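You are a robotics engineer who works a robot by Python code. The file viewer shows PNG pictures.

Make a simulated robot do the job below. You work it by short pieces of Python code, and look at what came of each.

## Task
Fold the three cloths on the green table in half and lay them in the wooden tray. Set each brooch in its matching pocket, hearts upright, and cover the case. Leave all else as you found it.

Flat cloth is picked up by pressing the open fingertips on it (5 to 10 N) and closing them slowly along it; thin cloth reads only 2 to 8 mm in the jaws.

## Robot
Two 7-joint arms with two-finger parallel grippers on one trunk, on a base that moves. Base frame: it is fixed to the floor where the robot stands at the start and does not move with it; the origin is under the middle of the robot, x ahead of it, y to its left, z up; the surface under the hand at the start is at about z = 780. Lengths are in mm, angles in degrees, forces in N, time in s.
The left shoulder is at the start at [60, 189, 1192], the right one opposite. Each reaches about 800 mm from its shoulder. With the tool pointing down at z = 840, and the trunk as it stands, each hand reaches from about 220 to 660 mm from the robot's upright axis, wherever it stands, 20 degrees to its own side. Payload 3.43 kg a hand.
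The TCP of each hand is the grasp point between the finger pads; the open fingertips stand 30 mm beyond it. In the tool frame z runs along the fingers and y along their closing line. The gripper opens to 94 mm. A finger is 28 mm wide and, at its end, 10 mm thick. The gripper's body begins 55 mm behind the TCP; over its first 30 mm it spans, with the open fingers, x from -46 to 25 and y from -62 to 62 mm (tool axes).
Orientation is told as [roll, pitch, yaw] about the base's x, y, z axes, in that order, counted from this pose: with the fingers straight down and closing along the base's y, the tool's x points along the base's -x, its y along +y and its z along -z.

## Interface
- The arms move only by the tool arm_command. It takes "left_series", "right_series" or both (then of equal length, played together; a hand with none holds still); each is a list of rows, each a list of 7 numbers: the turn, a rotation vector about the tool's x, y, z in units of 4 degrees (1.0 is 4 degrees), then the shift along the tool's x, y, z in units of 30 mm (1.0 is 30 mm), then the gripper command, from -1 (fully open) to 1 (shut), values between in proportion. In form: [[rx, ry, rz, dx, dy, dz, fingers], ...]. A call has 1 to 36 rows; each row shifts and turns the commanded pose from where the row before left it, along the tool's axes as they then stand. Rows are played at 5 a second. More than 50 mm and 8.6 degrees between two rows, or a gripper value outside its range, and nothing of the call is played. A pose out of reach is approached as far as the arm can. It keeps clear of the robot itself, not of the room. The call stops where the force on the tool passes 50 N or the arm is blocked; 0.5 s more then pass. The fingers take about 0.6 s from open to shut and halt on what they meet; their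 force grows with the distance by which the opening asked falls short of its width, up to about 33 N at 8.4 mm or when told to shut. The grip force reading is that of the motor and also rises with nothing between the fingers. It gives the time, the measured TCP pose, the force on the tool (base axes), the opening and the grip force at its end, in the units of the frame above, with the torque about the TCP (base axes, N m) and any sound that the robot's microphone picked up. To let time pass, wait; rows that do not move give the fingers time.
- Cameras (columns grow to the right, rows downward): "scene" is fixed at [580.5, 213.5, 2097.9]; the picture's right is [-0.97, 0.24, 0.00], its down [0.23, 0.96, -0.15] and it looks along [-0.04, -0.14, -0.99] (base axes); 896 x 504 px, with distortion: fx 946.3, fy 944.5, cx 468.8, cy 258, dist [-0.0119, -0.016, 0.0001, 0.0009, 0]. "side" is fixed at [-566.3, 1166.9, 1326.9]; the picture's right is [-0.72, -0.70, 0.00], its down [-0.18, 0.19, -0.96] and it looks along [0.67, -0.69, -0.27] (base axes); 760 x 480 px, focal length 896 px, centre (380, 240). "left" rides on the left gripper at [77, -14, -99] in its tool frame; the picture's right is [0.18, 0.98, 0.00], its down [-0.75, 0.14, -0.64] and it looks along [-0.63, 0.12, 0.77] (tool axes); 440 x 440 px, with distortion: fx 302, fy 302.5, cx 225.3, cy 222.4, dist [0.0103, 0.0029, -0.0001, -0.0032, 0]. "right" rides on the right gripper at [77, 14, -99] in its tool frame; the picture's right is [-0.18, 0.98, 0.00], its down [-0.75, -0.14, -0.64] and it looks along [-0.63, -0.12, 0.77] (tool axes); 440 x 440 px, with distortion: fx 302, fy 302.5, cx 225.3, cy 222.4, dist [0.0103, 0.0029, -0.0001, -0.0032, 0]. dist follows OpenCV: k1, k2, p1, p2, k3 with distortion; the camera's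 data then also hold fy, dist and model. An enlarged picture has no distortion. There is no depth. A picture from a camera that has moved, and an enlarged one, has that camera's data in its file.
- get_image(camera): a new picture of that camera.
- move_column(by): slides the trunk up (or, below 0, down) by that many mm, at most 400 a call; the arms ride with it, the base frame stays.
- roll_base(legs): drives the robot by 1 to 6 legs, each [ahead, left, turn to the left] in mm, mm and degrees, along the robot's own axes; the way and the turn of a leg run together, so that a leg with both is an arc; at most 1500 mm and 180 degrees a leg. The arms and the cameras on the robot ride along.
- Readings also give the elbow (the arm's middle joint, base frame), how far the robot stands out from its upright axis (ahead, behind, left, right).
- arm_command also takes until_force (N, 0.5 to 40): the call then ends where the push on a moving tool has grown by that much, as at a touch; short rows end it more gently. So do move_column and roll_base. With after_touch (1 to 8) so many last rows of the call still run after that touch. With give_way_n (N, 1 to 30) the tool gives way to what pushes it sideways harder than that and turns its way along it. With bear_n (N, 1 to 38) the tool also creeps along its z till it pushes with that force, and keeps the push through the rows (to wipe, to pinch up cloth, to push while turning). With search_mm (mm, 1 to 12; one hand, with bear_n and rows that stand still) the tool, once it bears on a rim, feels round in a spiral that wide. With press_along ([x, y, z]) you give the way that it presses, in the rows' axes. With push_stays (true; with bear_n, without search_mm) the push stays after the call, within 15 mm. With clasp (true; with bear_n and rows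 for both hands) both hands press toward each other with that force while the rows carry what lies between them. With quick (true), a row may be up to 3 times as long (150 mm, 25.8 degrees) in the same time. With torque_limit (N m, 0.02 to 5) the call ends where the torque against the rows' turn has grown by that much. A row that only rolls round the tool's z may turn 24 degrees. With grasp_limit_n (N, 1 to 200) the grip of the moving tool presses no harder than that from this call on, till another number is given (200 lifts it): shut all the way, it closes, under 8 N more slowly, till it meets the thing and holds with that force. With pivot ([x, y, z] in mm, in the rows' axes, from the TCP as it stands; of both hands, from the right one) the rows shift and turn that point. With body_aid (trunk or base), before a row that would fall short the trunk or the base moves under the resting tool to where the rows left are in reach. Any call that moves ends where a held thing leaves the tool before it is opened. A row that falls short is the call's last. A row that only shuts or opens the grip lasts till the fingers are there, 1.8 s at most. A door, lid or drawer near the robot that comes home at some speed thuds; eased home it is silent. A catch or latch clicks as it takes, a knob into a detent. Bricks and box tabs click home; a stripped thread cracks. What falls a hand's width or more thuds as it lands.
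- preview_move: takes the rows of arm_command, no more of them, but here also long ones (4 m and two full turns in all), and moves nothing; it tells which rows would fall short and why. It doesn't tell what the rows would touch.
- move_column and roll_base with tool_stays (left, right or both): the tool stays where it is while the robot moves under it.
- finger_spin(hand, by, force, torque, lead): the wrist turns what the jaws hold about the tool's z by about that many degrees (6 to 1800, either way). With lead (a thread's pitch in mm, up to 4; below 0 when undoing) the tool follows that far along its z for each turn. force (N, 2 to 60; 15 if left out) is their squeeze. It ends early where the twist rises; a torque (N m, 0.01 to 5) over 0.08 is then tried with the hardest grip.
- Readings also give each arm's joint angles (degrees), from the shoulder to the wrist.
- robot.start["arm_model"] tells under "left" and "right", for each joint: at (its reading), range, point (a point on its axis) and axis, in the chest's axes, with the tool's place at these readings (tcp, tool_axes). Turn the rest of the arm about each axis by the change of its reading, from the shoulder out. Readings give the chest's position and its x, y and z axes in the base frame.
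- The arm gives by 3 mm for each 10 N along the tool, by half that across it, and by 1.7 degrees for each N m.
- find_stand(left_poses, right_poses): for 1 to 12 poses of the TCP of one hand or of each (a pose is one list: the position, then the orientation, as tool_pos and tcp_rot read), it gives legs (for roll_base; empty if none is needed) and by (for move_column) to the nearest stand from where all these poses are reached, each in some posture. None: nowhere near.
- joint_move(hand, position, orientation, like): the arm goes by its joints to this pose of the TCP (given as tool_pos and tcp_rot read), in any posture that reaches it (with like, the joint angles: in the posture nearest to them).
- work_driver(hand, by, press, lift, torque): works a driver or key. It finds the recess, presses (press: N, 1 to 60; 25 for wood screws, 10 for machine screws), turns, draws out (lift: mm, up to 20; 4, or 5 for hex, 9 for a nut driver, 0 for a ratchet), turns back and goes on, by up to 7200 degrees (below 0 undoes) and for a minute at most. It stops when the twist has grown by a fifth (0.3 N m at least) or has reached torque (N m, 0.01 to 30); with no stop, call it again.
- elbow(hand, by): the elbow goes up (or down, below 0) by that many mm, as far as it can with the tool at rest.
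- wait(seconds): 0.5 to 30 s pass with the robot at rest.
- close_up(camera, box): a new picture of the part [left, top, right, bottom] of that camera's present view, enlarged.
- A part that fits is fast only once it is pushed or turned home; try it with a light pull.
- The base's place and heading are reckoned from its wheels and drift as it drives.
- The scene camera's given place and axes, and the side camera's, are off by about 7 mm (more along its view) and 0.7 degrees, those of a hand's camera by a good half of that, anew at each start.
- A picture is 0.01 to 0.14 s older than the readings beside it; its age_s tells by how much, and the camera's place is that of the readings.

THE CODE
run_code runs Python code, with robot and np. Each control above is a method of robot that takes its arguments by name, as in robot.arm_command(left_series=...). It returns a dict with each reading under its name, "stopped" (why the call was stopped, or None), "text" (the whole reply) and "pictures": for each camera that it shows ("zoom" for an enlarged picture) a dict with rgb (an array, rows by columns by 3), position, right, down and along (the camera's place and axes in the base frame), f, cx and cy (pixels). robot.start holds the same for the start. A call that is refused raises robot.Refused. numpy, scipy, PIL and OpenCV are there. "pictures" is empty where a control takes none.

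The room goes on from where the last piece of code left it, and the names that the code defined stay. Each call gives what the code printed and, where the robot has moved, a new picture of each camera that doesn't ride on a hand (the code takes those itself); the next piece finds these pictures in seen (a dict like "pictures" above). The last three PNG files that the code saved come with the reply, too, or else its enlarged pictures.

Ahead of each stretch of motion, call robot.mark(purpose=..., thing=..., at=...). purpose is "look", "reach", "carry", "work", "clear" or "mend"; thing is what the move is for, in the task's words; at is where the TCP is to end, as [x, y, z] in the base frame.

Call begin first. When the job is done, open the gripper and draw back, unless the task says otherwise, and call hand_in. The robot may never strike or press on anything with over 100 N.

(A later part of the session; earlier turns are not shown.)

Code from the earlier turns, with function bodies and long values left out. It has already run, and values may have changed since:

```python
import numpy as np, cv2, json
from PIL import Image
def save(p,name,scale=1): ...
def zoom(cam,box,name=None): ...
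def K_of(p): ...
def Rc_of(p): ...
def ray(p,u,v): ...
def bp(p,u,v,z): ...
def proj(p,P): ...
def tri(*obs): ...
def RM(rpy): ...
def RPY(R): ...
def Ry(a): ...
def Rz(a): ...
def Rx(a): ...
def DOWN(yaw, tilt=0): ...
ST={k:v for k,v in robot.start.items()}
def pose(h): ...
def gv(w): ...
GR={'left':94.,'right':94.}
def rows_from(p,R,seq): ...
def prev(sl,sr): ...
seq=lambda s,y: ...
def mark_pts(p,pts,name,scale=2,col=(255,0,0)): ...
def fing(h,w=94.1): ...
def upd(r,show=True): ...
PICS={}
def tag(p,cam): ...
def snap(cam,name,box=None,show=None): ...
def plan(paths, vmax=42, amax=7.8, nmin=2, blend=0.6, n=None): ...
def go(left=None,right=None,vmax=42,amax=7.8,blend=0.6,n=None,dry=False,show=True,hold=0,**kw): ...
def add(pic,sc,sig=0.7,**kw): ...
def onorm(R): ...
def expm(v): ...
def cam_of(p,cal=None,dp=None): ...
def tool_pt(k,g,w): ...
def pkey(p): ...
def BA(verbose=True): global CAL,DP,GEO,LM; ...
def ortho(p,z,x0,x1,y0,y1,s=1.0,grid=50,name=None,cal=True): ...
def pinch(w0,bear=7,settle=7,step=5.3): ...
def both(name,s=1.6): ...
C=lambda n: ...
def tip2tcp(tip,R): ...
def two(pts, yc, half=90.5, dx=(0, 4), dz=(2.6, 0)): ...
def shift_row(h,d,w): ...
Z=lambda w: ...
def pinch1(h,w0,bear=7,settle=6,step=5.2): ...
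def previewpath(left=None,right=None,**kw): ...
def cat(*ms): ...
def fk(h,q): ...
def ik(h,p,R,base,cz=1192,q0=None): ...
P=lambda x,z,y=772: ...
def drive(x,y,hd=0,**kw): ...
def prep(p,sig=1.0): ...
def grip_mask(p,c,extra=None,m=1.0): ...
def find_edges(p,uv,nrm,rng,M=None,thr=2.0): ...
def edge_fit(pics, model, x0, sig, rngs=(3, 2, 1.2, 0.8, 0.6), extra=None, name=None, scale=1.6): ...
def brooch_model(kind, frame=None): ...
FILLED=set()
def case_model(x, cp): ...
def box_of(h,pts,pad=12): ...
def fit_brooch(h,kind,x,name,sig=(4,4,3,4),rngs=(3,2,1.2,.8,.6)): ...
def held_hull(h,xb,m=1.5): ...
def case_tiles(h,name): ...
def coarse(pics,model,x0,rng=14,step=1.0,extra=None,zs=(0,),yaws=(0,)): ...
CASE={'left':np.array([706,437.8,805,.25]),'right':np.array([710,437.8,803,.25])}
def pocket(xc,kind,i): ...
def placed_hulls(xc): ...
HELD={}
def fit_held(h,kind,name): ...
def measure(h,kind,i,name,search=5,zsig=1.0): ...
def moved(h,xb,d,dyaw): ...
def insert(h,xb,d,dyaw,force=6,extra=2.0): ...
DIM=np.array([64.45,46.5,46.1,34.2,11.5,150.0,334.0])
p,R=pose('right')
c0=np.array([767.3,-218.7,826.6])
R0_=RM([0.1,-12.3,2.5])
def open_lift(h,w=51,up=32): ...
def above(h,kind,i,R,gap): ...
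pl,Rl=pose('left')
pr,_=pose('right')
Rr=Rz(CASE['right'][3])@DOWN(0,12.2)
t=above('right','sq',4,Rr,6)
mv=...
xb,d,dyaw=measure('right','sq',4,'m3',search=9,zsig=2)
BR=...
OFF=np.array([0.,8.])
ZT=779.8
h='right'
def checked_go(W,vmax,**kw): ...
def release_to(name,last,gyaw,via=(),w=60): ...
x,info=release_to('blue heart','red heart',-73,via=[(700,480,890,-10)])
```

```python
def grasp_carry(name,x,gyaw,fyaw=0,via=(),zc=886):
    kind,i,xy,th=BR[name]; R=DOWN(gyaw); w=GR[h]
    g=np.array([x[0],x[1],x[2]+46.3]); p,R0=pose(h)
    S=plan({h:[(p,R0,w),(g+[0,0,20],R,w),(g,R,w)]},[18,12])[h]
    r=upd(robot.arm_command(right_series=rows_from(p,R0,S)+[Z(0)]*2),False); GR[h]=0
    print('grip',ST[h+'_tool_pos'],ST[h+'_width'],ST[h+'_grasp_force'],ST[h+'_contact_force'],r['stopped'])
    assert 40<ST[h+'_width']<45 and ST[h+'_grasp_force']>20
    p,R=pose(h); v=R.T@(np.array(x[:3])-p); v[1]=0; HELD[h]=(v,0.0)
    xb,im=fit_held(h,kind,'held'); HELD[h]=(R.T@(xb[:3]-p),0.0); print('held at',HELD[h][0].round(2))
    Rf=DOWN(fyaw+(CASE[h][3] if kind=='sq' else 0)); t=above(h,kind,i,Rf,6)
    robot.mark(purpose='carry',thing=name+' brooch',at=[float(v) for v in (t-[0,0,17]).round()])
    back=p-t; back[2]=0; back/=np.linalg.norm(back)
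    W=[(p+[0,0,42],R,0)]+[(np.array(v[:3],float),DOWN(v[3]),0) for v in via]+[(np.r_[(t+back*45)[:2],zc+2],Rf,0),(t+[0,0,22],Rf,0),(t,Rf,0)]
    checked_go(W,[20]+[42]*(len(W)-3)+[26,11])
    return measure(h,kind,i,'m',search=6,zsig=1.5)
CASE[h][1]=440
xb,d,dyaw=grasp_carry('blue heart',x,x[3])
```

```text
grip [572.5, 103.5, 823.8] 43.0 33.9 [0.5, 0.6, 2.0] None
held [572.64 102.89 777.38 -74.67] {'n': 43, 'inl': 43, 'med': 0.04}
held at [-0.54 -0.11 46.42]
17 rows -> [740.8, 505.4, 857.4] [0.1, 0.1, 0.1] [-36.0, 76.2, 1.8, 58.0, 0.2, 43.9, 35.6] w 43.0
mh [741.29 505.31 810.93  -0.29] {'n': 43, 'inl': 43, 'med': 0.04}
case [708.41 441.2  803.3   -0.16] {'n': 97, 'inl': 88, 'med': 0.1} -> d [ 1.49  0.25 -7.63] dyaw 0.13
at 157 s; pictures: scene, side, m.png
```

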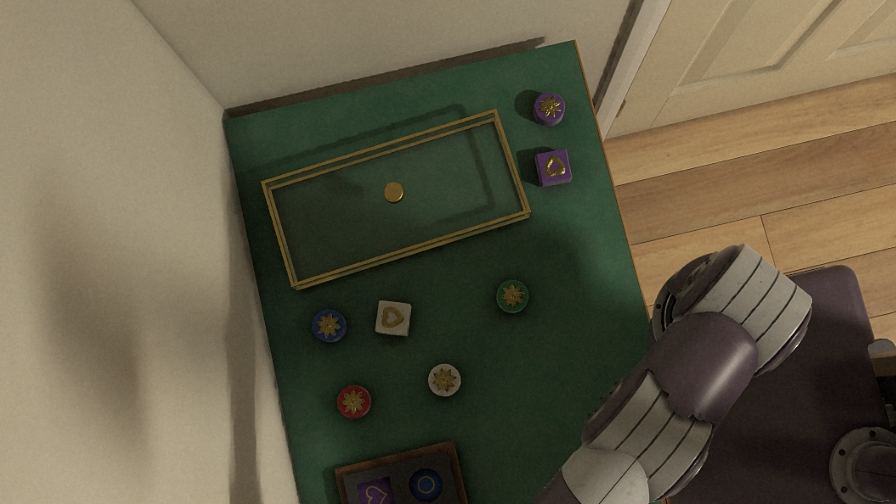

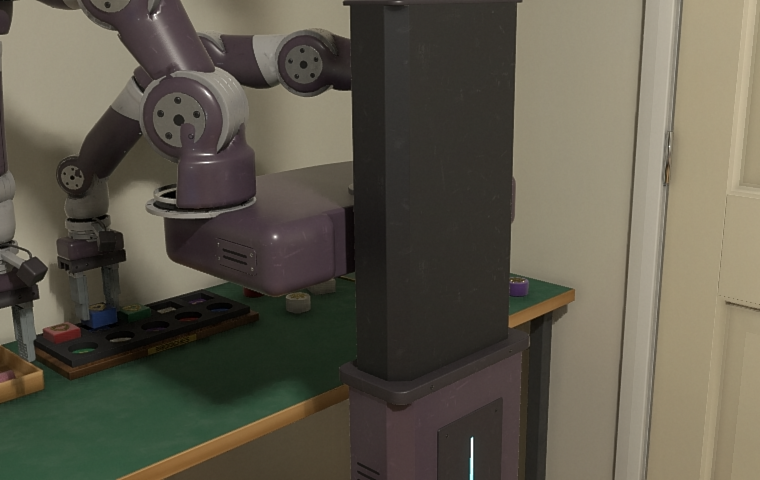

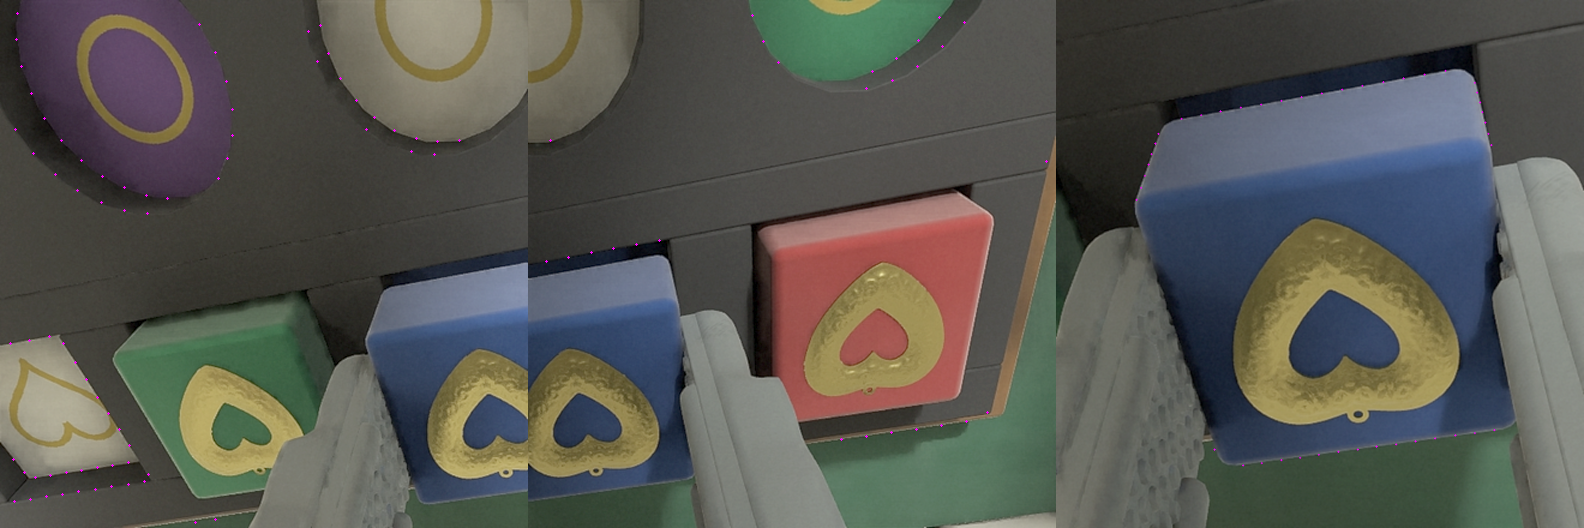

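```python
dep=insert(h,xb,d,dyaw,force=5)
snap(h,'Rin',[130,60,310,240],show=1.2)
assert dep>9.3
FILLED.add(('sq',3)); OFF=np.array([-.5,7.]); ZT=778
x,info=release_to('white heart','blue heart',-20.5,via=[(720,430,886,-3)])
```

```text
t 159.3 stopped stopped in row 7 (right hand): the force on the tool changed by as much as was asked; the commanded pose now lies on the row's line, as far along as the tool got base [251.8, 382.7, -0.3] chest [252.5, 383.8, 1197.1]
  left [539.5, 740.6, 899.9] [-0.1, 0.0, 0.3] F [0.0, 0.0, 0.3] w 52.0 g 0.1
  right [742.9, 505.8, 839.6] [0.1, 0.1, 0.1] F [-0.5, 0.4, 1.3] w 43.0 g 32.9
depth in pocket 10.2
15 rows -> [668.1, 77.6, 866.4] [0.3, 0.0, -20.3] [18.0, 47.4, 22.2, 97.0, 1.6, 13.3, 0.6] w 59.1
white heart [669.    79.14 777.97 -20.14] offset [-0.   7.1] {'n': 70, 'inl': 70, 'med': 0.06}
at 163 s; pictures: scene, side, Rin.png, pk.png
```

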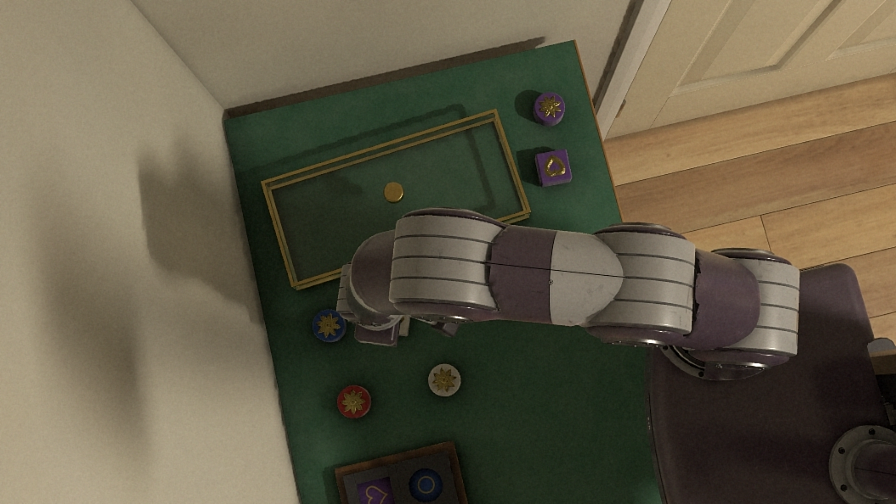

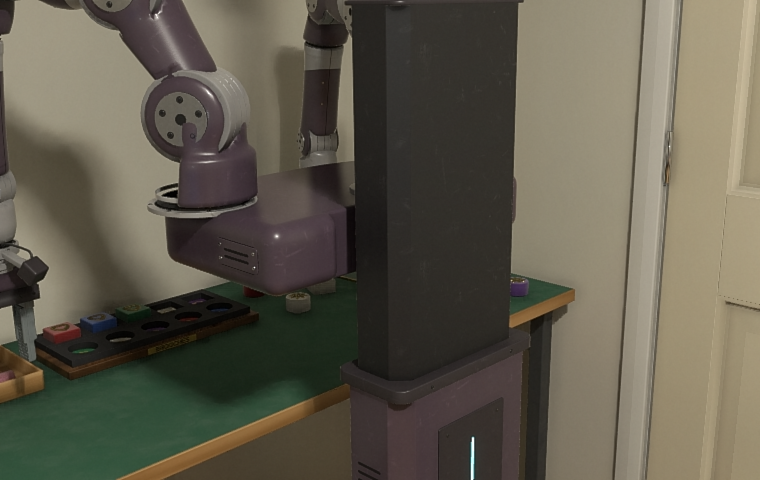

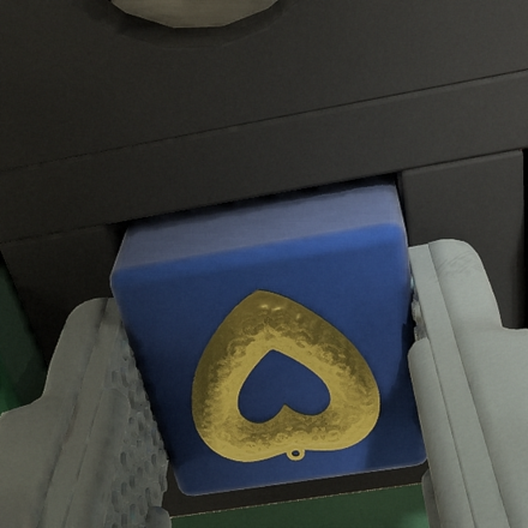

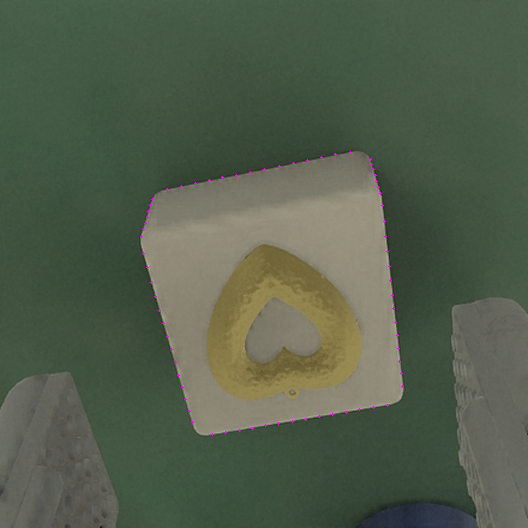

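```python
xb,d,dyaw=grasp_carry('white heart',x,x[3])
```

```text
grip [669.3, 78.8, 824.5] 42.8 33.0 [0.1, -0.4, 2.5] None
held [668.52  78.78 778.04 -20.42] {'n': 43, 'inl': 43, 'med': 0.03}
held at [ 0.81 -0.13 46.45]
14 rows -> [743.0, 377.9, 856.0] [-0.1, 0.0, -0.2] [-23.2, 61.6, 14.2, 73.9, 0.0, 30.3, 23.3] w 42.8
mh [742.22 377.71 809.53  -0.3 ] {'n': 43, 'inl': 43, 'med': 0.03}
case [708.92 441.56 803.24  -0.16] {'n': 124, 'inl': 119, 'med': 0.08} -> d [ 0.73 -0.69 -6.29] dyaw 0.15
at 169 s; pictures: scene, side, m.png
```

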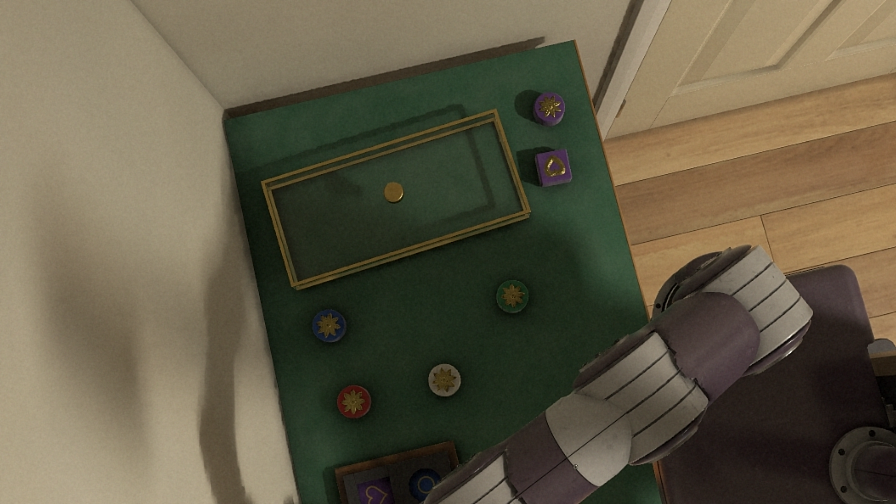

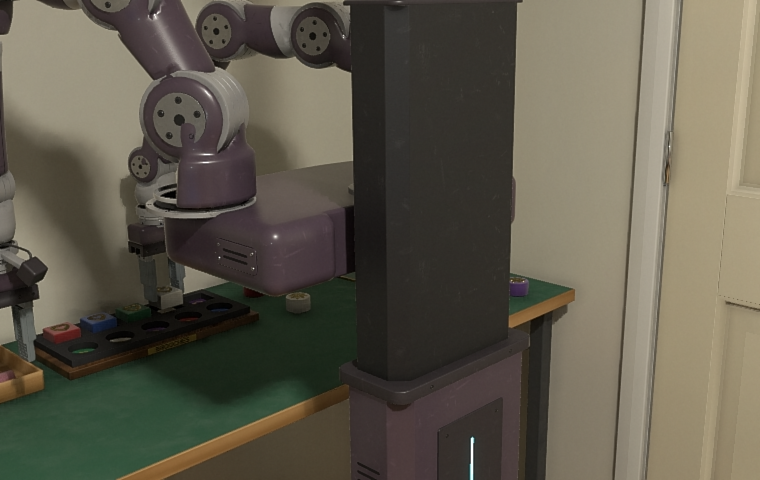

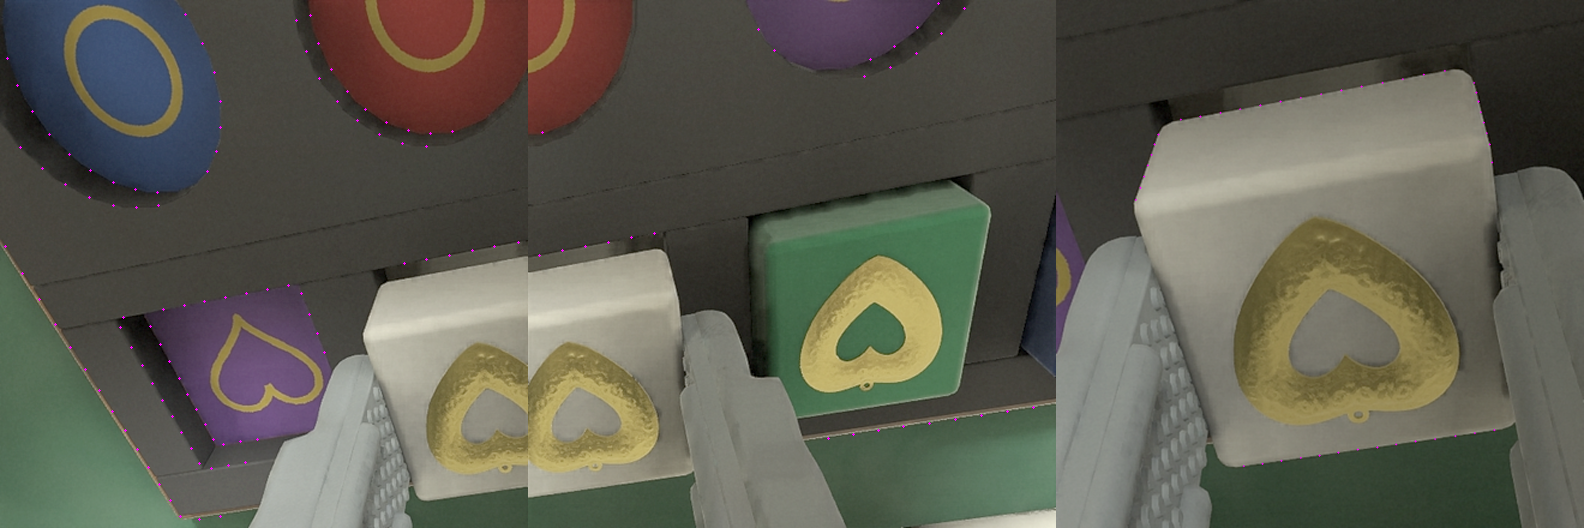

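```python
dep=insert(h,xb,d,dyaw,force=5)
snap(h,'Rin',[130,60,310,240],show=1.2)
assert dep>9.3
FILLED.add(('sq',1))
x,info=release_to('purple heart','white heart',87.4,via=[(700,320,886,6),(520,50,886,58)],w=58)
snap(h,'Rph',show=1.6);
```

```text
t 170.7 stopped stopped in row 6 (right hand): the force on the tool changed by as much as was asked; the commanded pose now lies on the row's line, as far along as the tool got base [251.8, 382.7, -0.3] chest [253.0, 383.3, 1197.0]
  left [539.8, 740.7, 899.6] [-0.1, 0.0, 0.3] F [0.0, 0.0, 0.5] w 52.0 g 0.1
  right [742.7, 377.4, 838.9] [-0.1, 0.1, -0.2] F [0.2, 0.1, 0.3] w 42.8 g 32.7
depth in pocket 10.8
18 rows -> [397.6, -75.5, 866.0] [0.0, -0.2, 86.9] [72.0, 33.3, 40.4, 106.6, -53.2, -0.1, -105.9] w 58.0
purple heart [398.22 -79.24 777.63  87.54] offset [-1.3  5.8] {'n': 70, 'inl': 70, 'med': 0.05}
at 176 s; pictures: scene, side, Rin.png, pk.png, Rph.png
```

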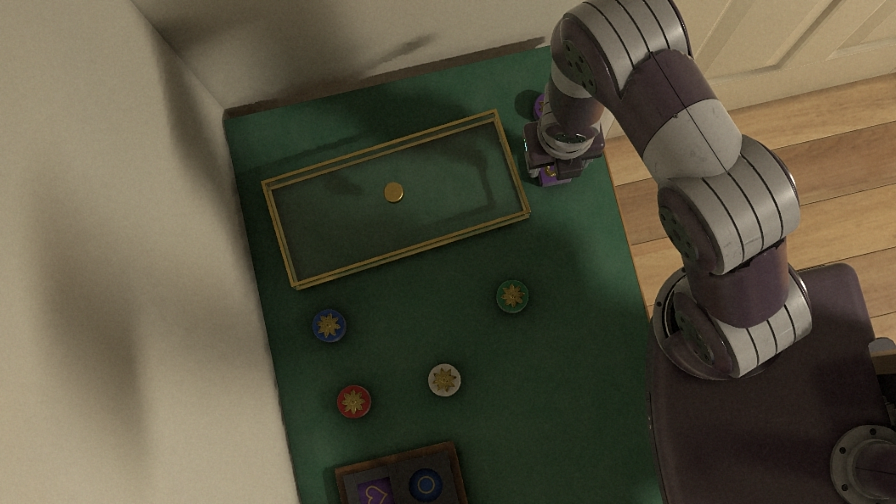

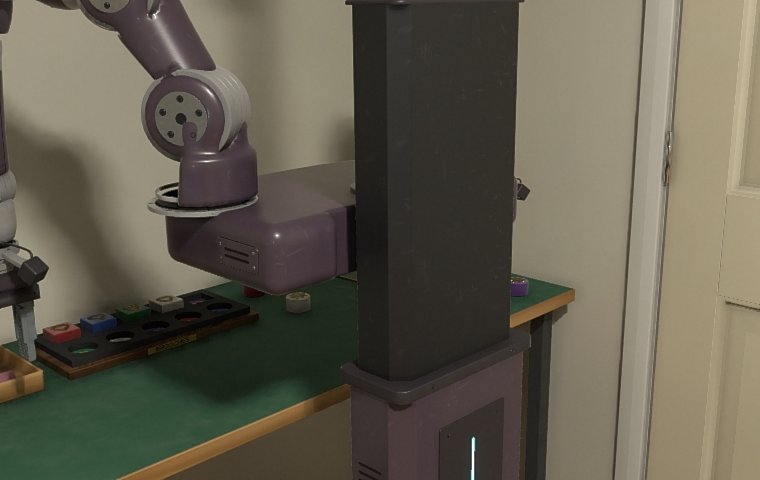

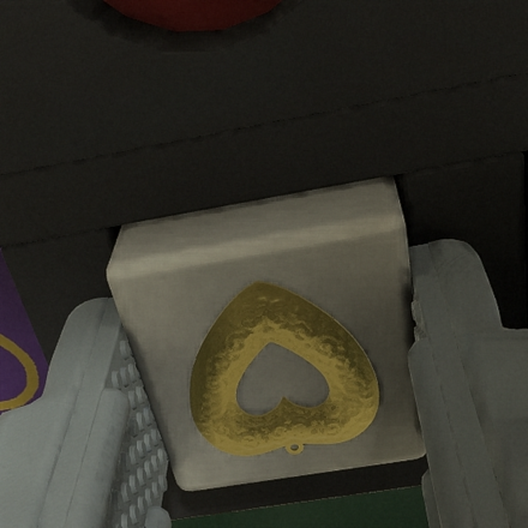

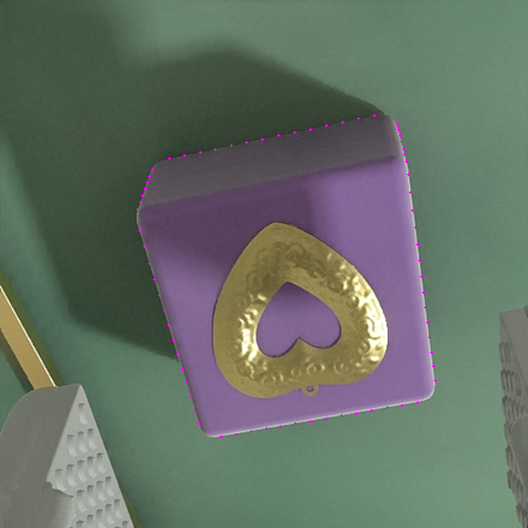

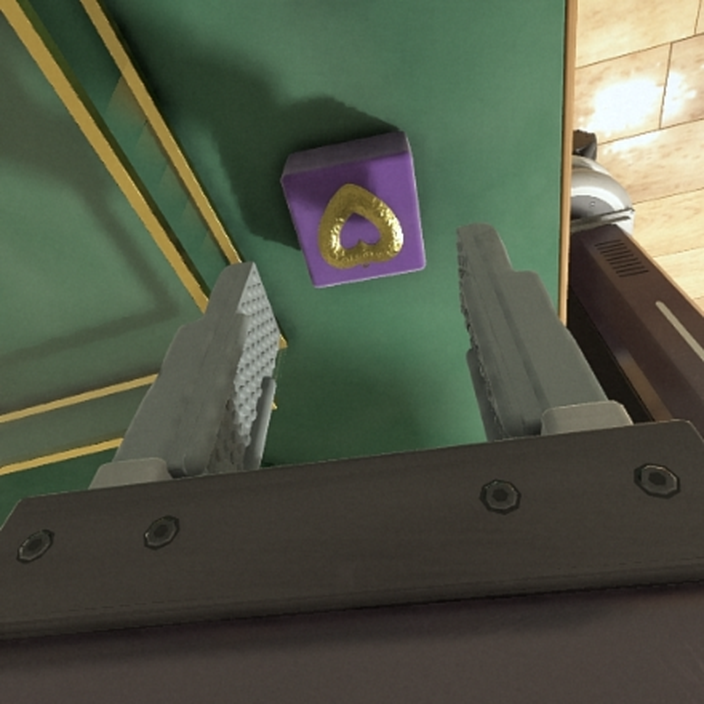

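```python
cb=[bp(C('Rph'),u/1.6,v/1.6,778) for u,v in((100,0),(240,255))]; print('cover rim',cb)
assert min(c[0] for c in cb)>x[0]+29+15
g=np.array([x[0],x[1],x[2]+46.3]); go(right=[(g+[0,0,20],DOWN(x[3])),(g,DOWN(x[3])),(g+[0,0,45],DOWN(x[3]))],vmax=12,dry=True)
xb,d,dyaw=grasp_carry('purple heart',x,x[3],via=[(450,-20,892,68)])
```

```text
cover rim [array([ 459.68, -157.92,  778.  ]), array([452.59, -67.61, 778.  ])]
9 rows; every row is in reach
grip [397.2, -80.5, 823.3] 42.8 33.4 [0.0, 0.0, 1.5] None
held [397.77 -77.38 777.54  87.48] {'n': 40, 'inl': 40, 'med': 0.02}
held at [-2.98 -0.28 45.77]
20 rows -> [739.2, 315.6, 854.5] [-0.3, -0.1, -0.1] [-16.2, 53.0, 27.6, 72.1, -0.7, 27.1, 16.7] w 42.8
mh [742.3  315.26 808.68  -0.35] {'n': 41, 'inl': 41, 'med': 0.03}
case [709.28 441.54 803.23  -0.12] {'n': 58, 'inl': 49, 'med': 0.09} -> d [ 0.91 -2.69 -5.45] dyaw 0.23
at 183 s; pictures: scene, side, m.png
```

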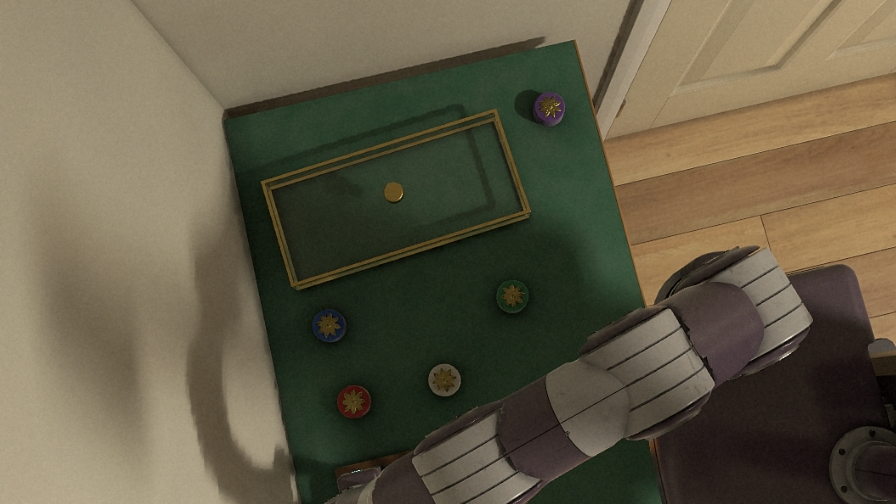

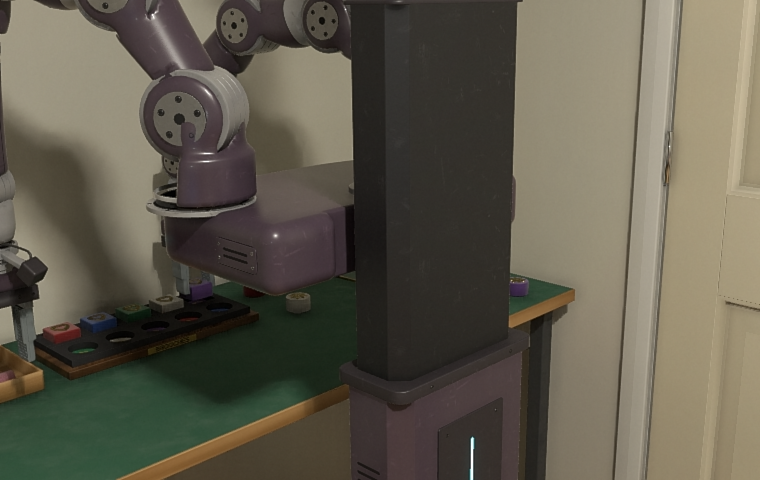

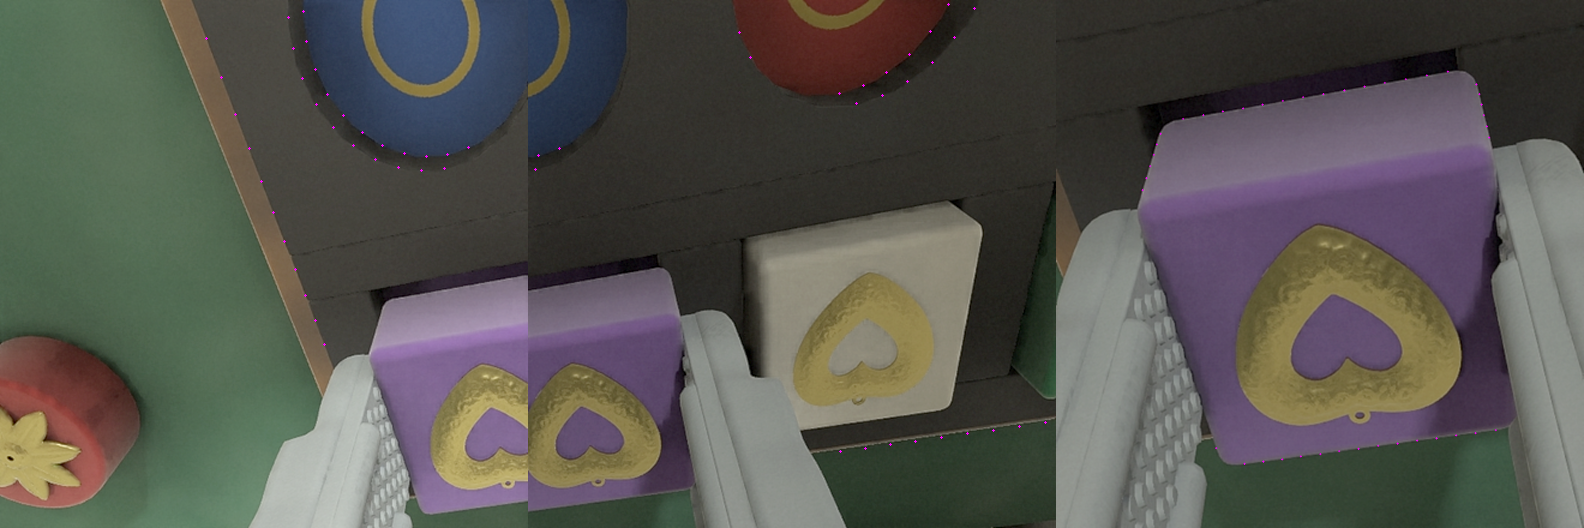

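```python
dep=insert(h,xb,d,dyaw,force=5)
snap(h,'Rin',[130,60,310,240],show=1.2)
assert dep>9.3
FILLED.add(('sq',0)); OFF=np.array([-1.,6.5])
x,info=release_to('purple round','purple heart',0,via=[(700,270,884,0),(480,-30,884,0)],w=60)
```

```text
t 183.9 stopped stopped in row 4 (right hand): the force on the tool changed by as much as was asked; the commanded pose now lies on the row's line, as far along as the tool got base [251.8, 382.7, -0.3] chest [253.3, 383.3, 1197.9]
  left [540.1, 740.9, 899.7] [0.0, 0.0, 0.3] F [0.2, 0.1, 0.3] w 52.0 g 0.0
  right [740.3, 312.2, 849.7] [-0.3, 0.0, 0.0] F [0.6, 0.4, -0.1] w 42.8 g 32.7
depth in pocket -0.7
Traceback (most recent call last):
  File "code65", line 4, in <module>
    assert dep>9.3
           ^^^^^^^
AssertionError
at 184 s; pictures: scene, side, Rin.png
```

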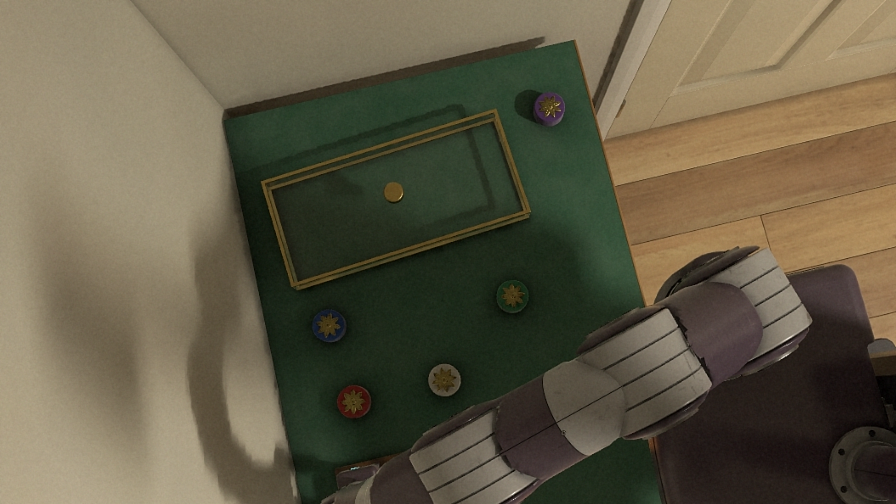

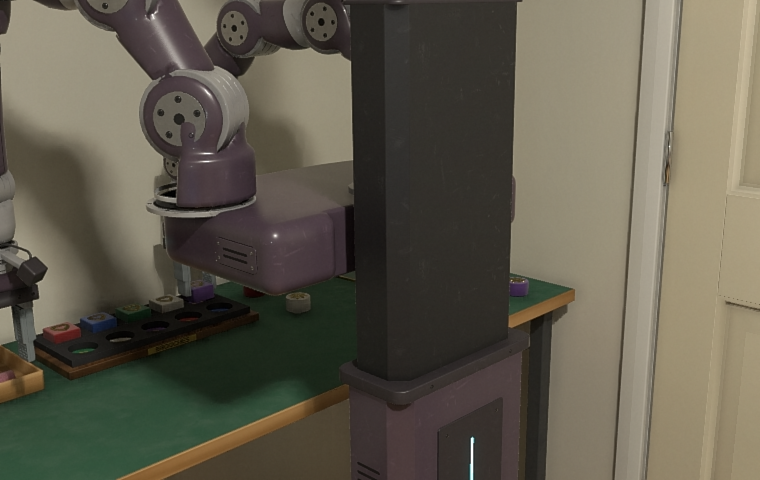

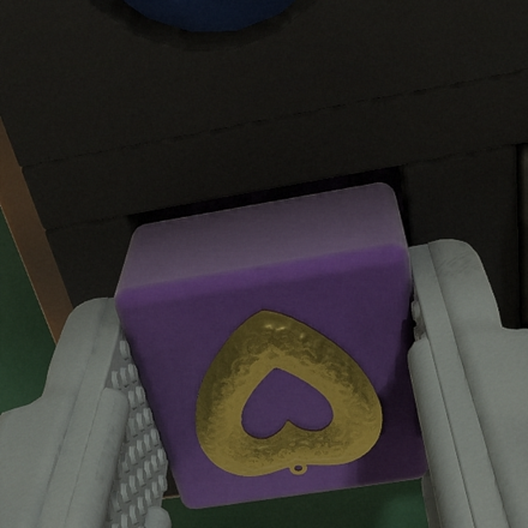

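```python
xb,d,dyaw=measure(h,'sq',0,'m',search=3,zsig=1.0)
p=snap(h,'zz',[150,85,290,225]); im=np.clip(255*(np.asarray(p['rgb'])/255.)**.5,0,255).astype(np.uint8)
p2=dict(p); p2['rgb']=im; c=cam_of(p); c['rgb']=im
t=pocket(CASE[h],'sq',0); pts=[t+Rz(CASE[h][3])@[a,b,0] for a in(-23.25,23.25) for b in(-23.25,23.25)]
mark_pts(c,pts,'o1.png',2)
y,i=edge_fit([PICS['mh']],brooch_model('sq'),[*xb[:4],44,26,0,0],[3,3,2,2,0,0,3,3],rngs=(1,.8,.6)); print(y)
```

```text
mh [743.35 311.9  803.86  -0.36] {'n': 40, 'inl': 40, 'med': 0.03}
case [709.43 441.67 803.34  -0.13] {'n': 56, 'inl': 47, 'med': 0.09} -> d [-0.01  0.8  -0.53] dyaw 0.23
[743.28 311.88 803.87  -0.4   44.    26.    -0.02   0.34]
at 184 s; pictures: m.png, o1.png
```

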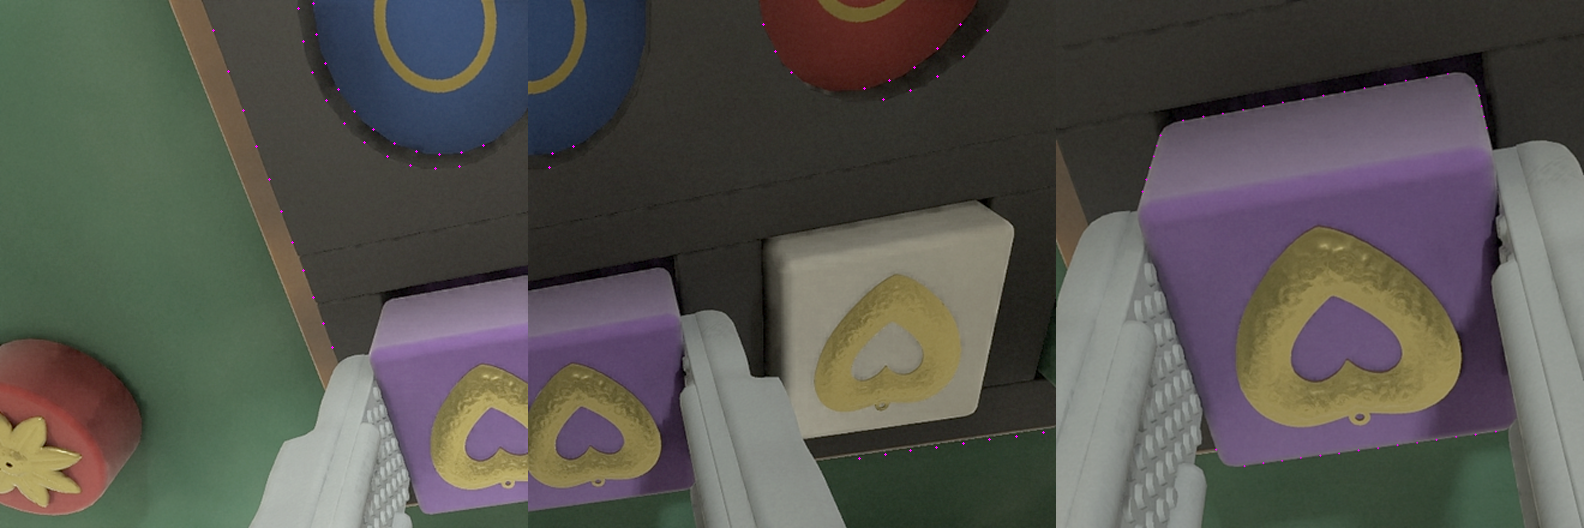

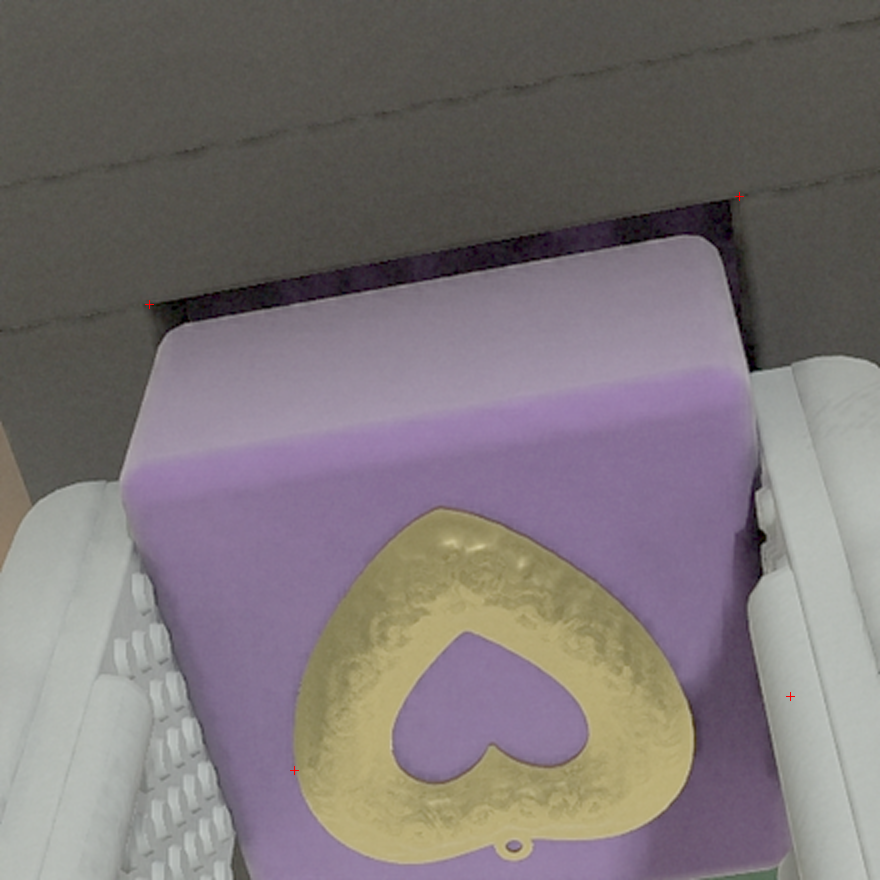

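```python
robot.mark(purpose='mend',thing='purple heart brooch',at=[740,313,838])
p,R=pose(h); q,Q=moved(h,xb,[-.45,.7,0],.25)
seq=[(q+[0,0,.4],Q,0)]+[(q-[0,0,z],Q,0) for z in(1.5,4.5,8,11,13.5)]
r=upd(robot.arm_command(right_series=rows_from(p,R,seq),until_force=5))
dep=p[2]-pose(h)[0][2]+d[2]; print('depth',dep)
snap(h,'Rin',[130,60,310,240],show=1.2);
```

```text
t 185.9 stopped stopped in row 6 (right hand): the force on the tool changed by as much as was asked; the commanded pose now lies on the row's line, as far along as the tool got base [251.8, 382.7, -0.3] chest [252.9, 383.3, 1198.0]
  left [539.7, 740.9, 899.8] [0.0, 0.0, 0.3] F [0.2, -0.1, 0.4] w 52.0 g 0.1
  right [739.2, 313.1, 838.5] [-0.3, -0.1, 0.4] F [0.3, -0.1, 0.3] w 42.8 g 32.8
depth 10.674836812011108
at 186 s; pictures: scene, side, Rin.png
```

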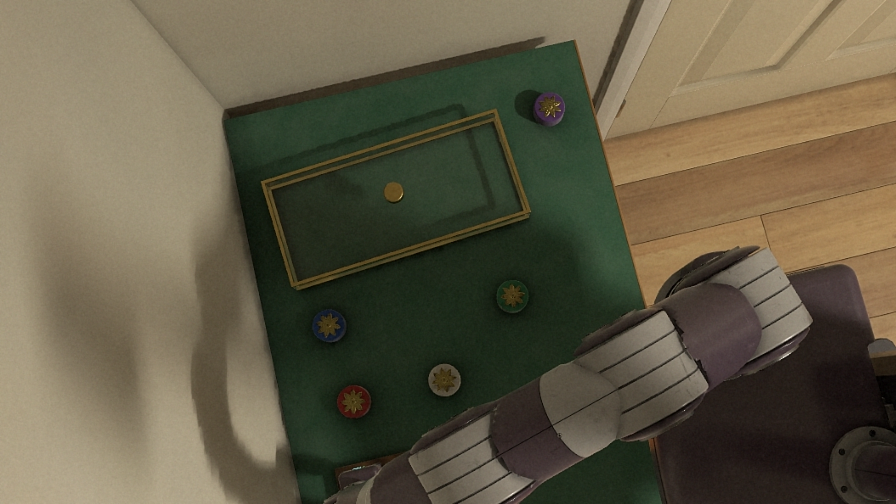

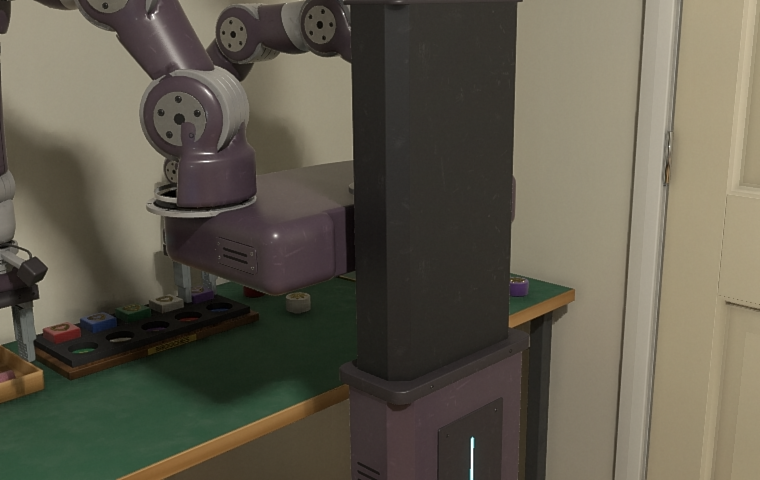

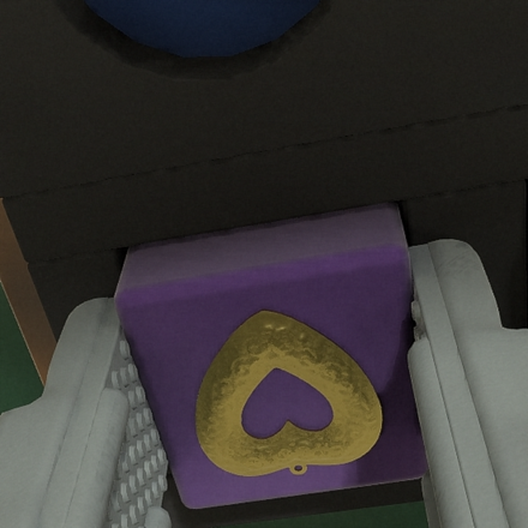

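```python
FILLED.add(('sq',0)); OFF=np.array([-1.,6.5])
x,info=release_to('purple round','purple heart',0,via=[(700,270,884,0),(480,-30,884,0)],w=60)
y,i=edge_fit([PICS['pk']],brooch_model('rd'),[x[0],x[1],777.6,0,44,26,0,0],[3,3,0,0,2,2,0,0],rngs=(1,.8,.6)); print(y,i['inl'],i['n'],i['med'])
```

```text
18 rows -> [382.1, -165.6, 867.4] [0.0, 0.0, 0.0] [78.6, 35.5, 41.2, 86.7, 0.2, 16.6, -79.0] w 60.3
purple round [ 382.65 -165.63  778.41    0.  ] offset [-1.3  5.4] {'n': 76, 'inl': 76, 'med': 0.05}
[ 383.14 -165.72  777.6     0.     44.42   25.62    0.      0.  ] 76 76 0.05
at 191 s; pictures: scene, side, pk.png
```

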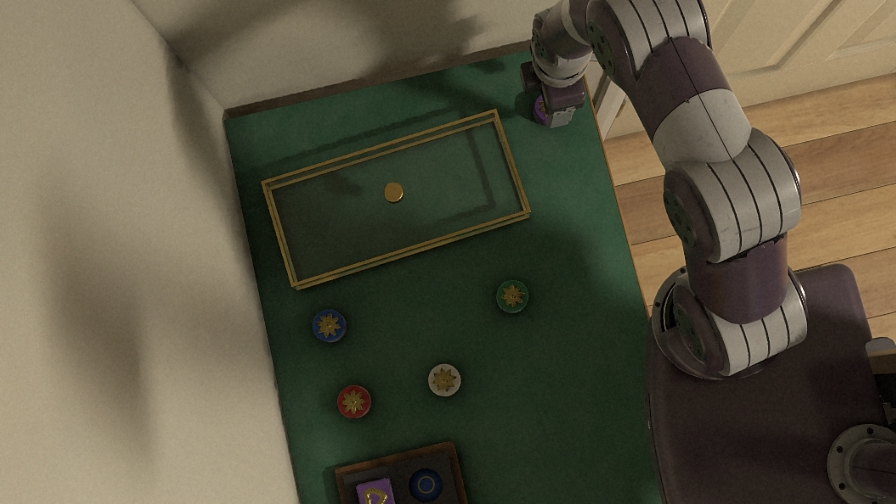

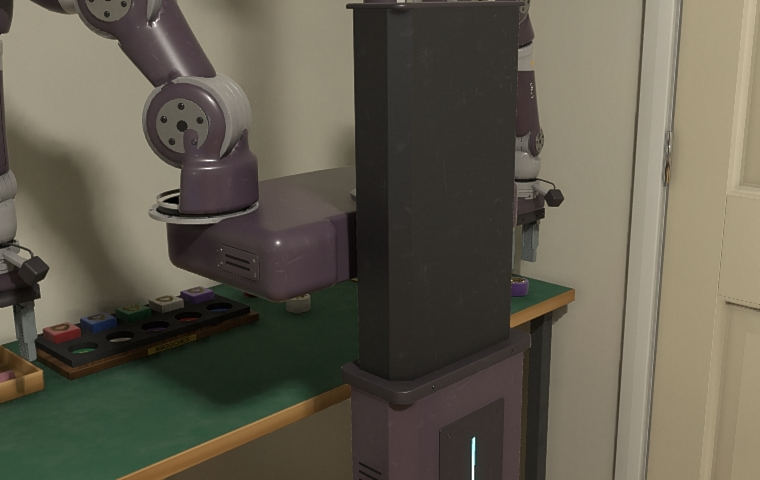

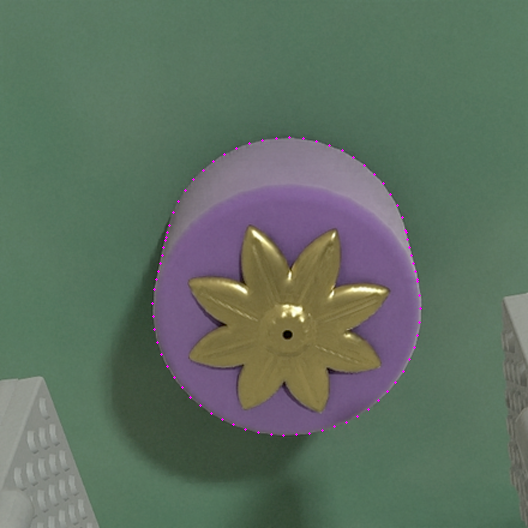

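```python
def hull_of(kind,xb,m=1.0):
    if kind=='sq': return [np.array(xb[:3])+Rz(xb[3])@[a,b,z] for a in(-22-m,22+m) for b in(-22-m,22+m) for z in(-m,27+m)]
    th=np.radians(np.arange(0,360,15)); return [np.array(xb[:3])+[(r+m)*np.cos(t),(r+m)*np.sin(t),z] for t in th for r,z in((20.5,0),(22,2),(22,26.5))]
def measure(h,kind,i,name,search=5,zsig=1.0):
    xb,im=fit_held(h,kind,name+'h')
    T=case_tiles(h,name); x0=np.r_[CASE[h],DIM,0,0]
    EX=lambda xc:[hull_of(kind,xb,.3)]+[hull_of(k,[*(pocket(xc,k,j)-[0,0,DIM[4]]),xc[3]],2.) for k,j in FILLED]
    x1=coarse(T,case_model,x0,rng=search,extra=EX(x0))
    xc,info=edge_fit(T,case_model,x1,[4,4,zsig,1,0,0,0,0,0,0,0,0,0],rngs=(1.5,1,.8,.6),extra=EX(x1),scale=1.2)
    CASE[h]=xc[:4].copy(); t=pocket(xc,kind,i)
    d=t-xb[:3]; dyaw=(xc[3]-xb[3]) if kind=='sq' else 0
    print('case',xc[:4].round(2),{k:v for k,v in info.items() if k!='im'},'-> d',d.round(2),'dyaw',round(dyaw,2))
    c=cam_of(PICS[name+'h']); th=np.radians(np.arange(0,360,10)); im=im.copy()
    for u,v in proj(c,t+DIM[2]/2*np.c_[np.cos(th),np.sin(th),0*th]): cv2.circle(im,(int(u*1.6),int(v*1.6)),2,(0,255,255),-1)
    Image.fromarray(np.hstack([info['im'],cv2.resize(im,(528,528))])).save('m.png')
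    return xb,d,dyaw
xb,d,dyaw=grasp_carry('purple round',x,0,via=[(480,-20,892,0)])
```

```text
grip [383.4, -165.3, 824.1] 41.9 33.0 [0.1, -0.1, 0.4] None
held [ 383.12 -165.63  778.62   -0.  ] {'n': 48, 'inl': 48, 'med': 0.05}
held at [ 0.2  -0.41 45.48]
23 rows -> [675.7, 441.7, 855.0] [-0.2, -0.2, -0.1] [-34.5, 68.4, -8.4, 97.1, -0.6, 22.7, 34.9] w 41.9
mh [675.58 441.37 809.78  -0.1 ] {'n': 47, 'inl': 47, 'med': 0.03}
case [709.04 441.56 803.64  -0.3 ] {'n': 109, 'inl': 96, 'med': 0.15} -> d [-0.75  0.38 -6.14] dyaw 0
at 199 s; pictures: scene, side, m.png
```

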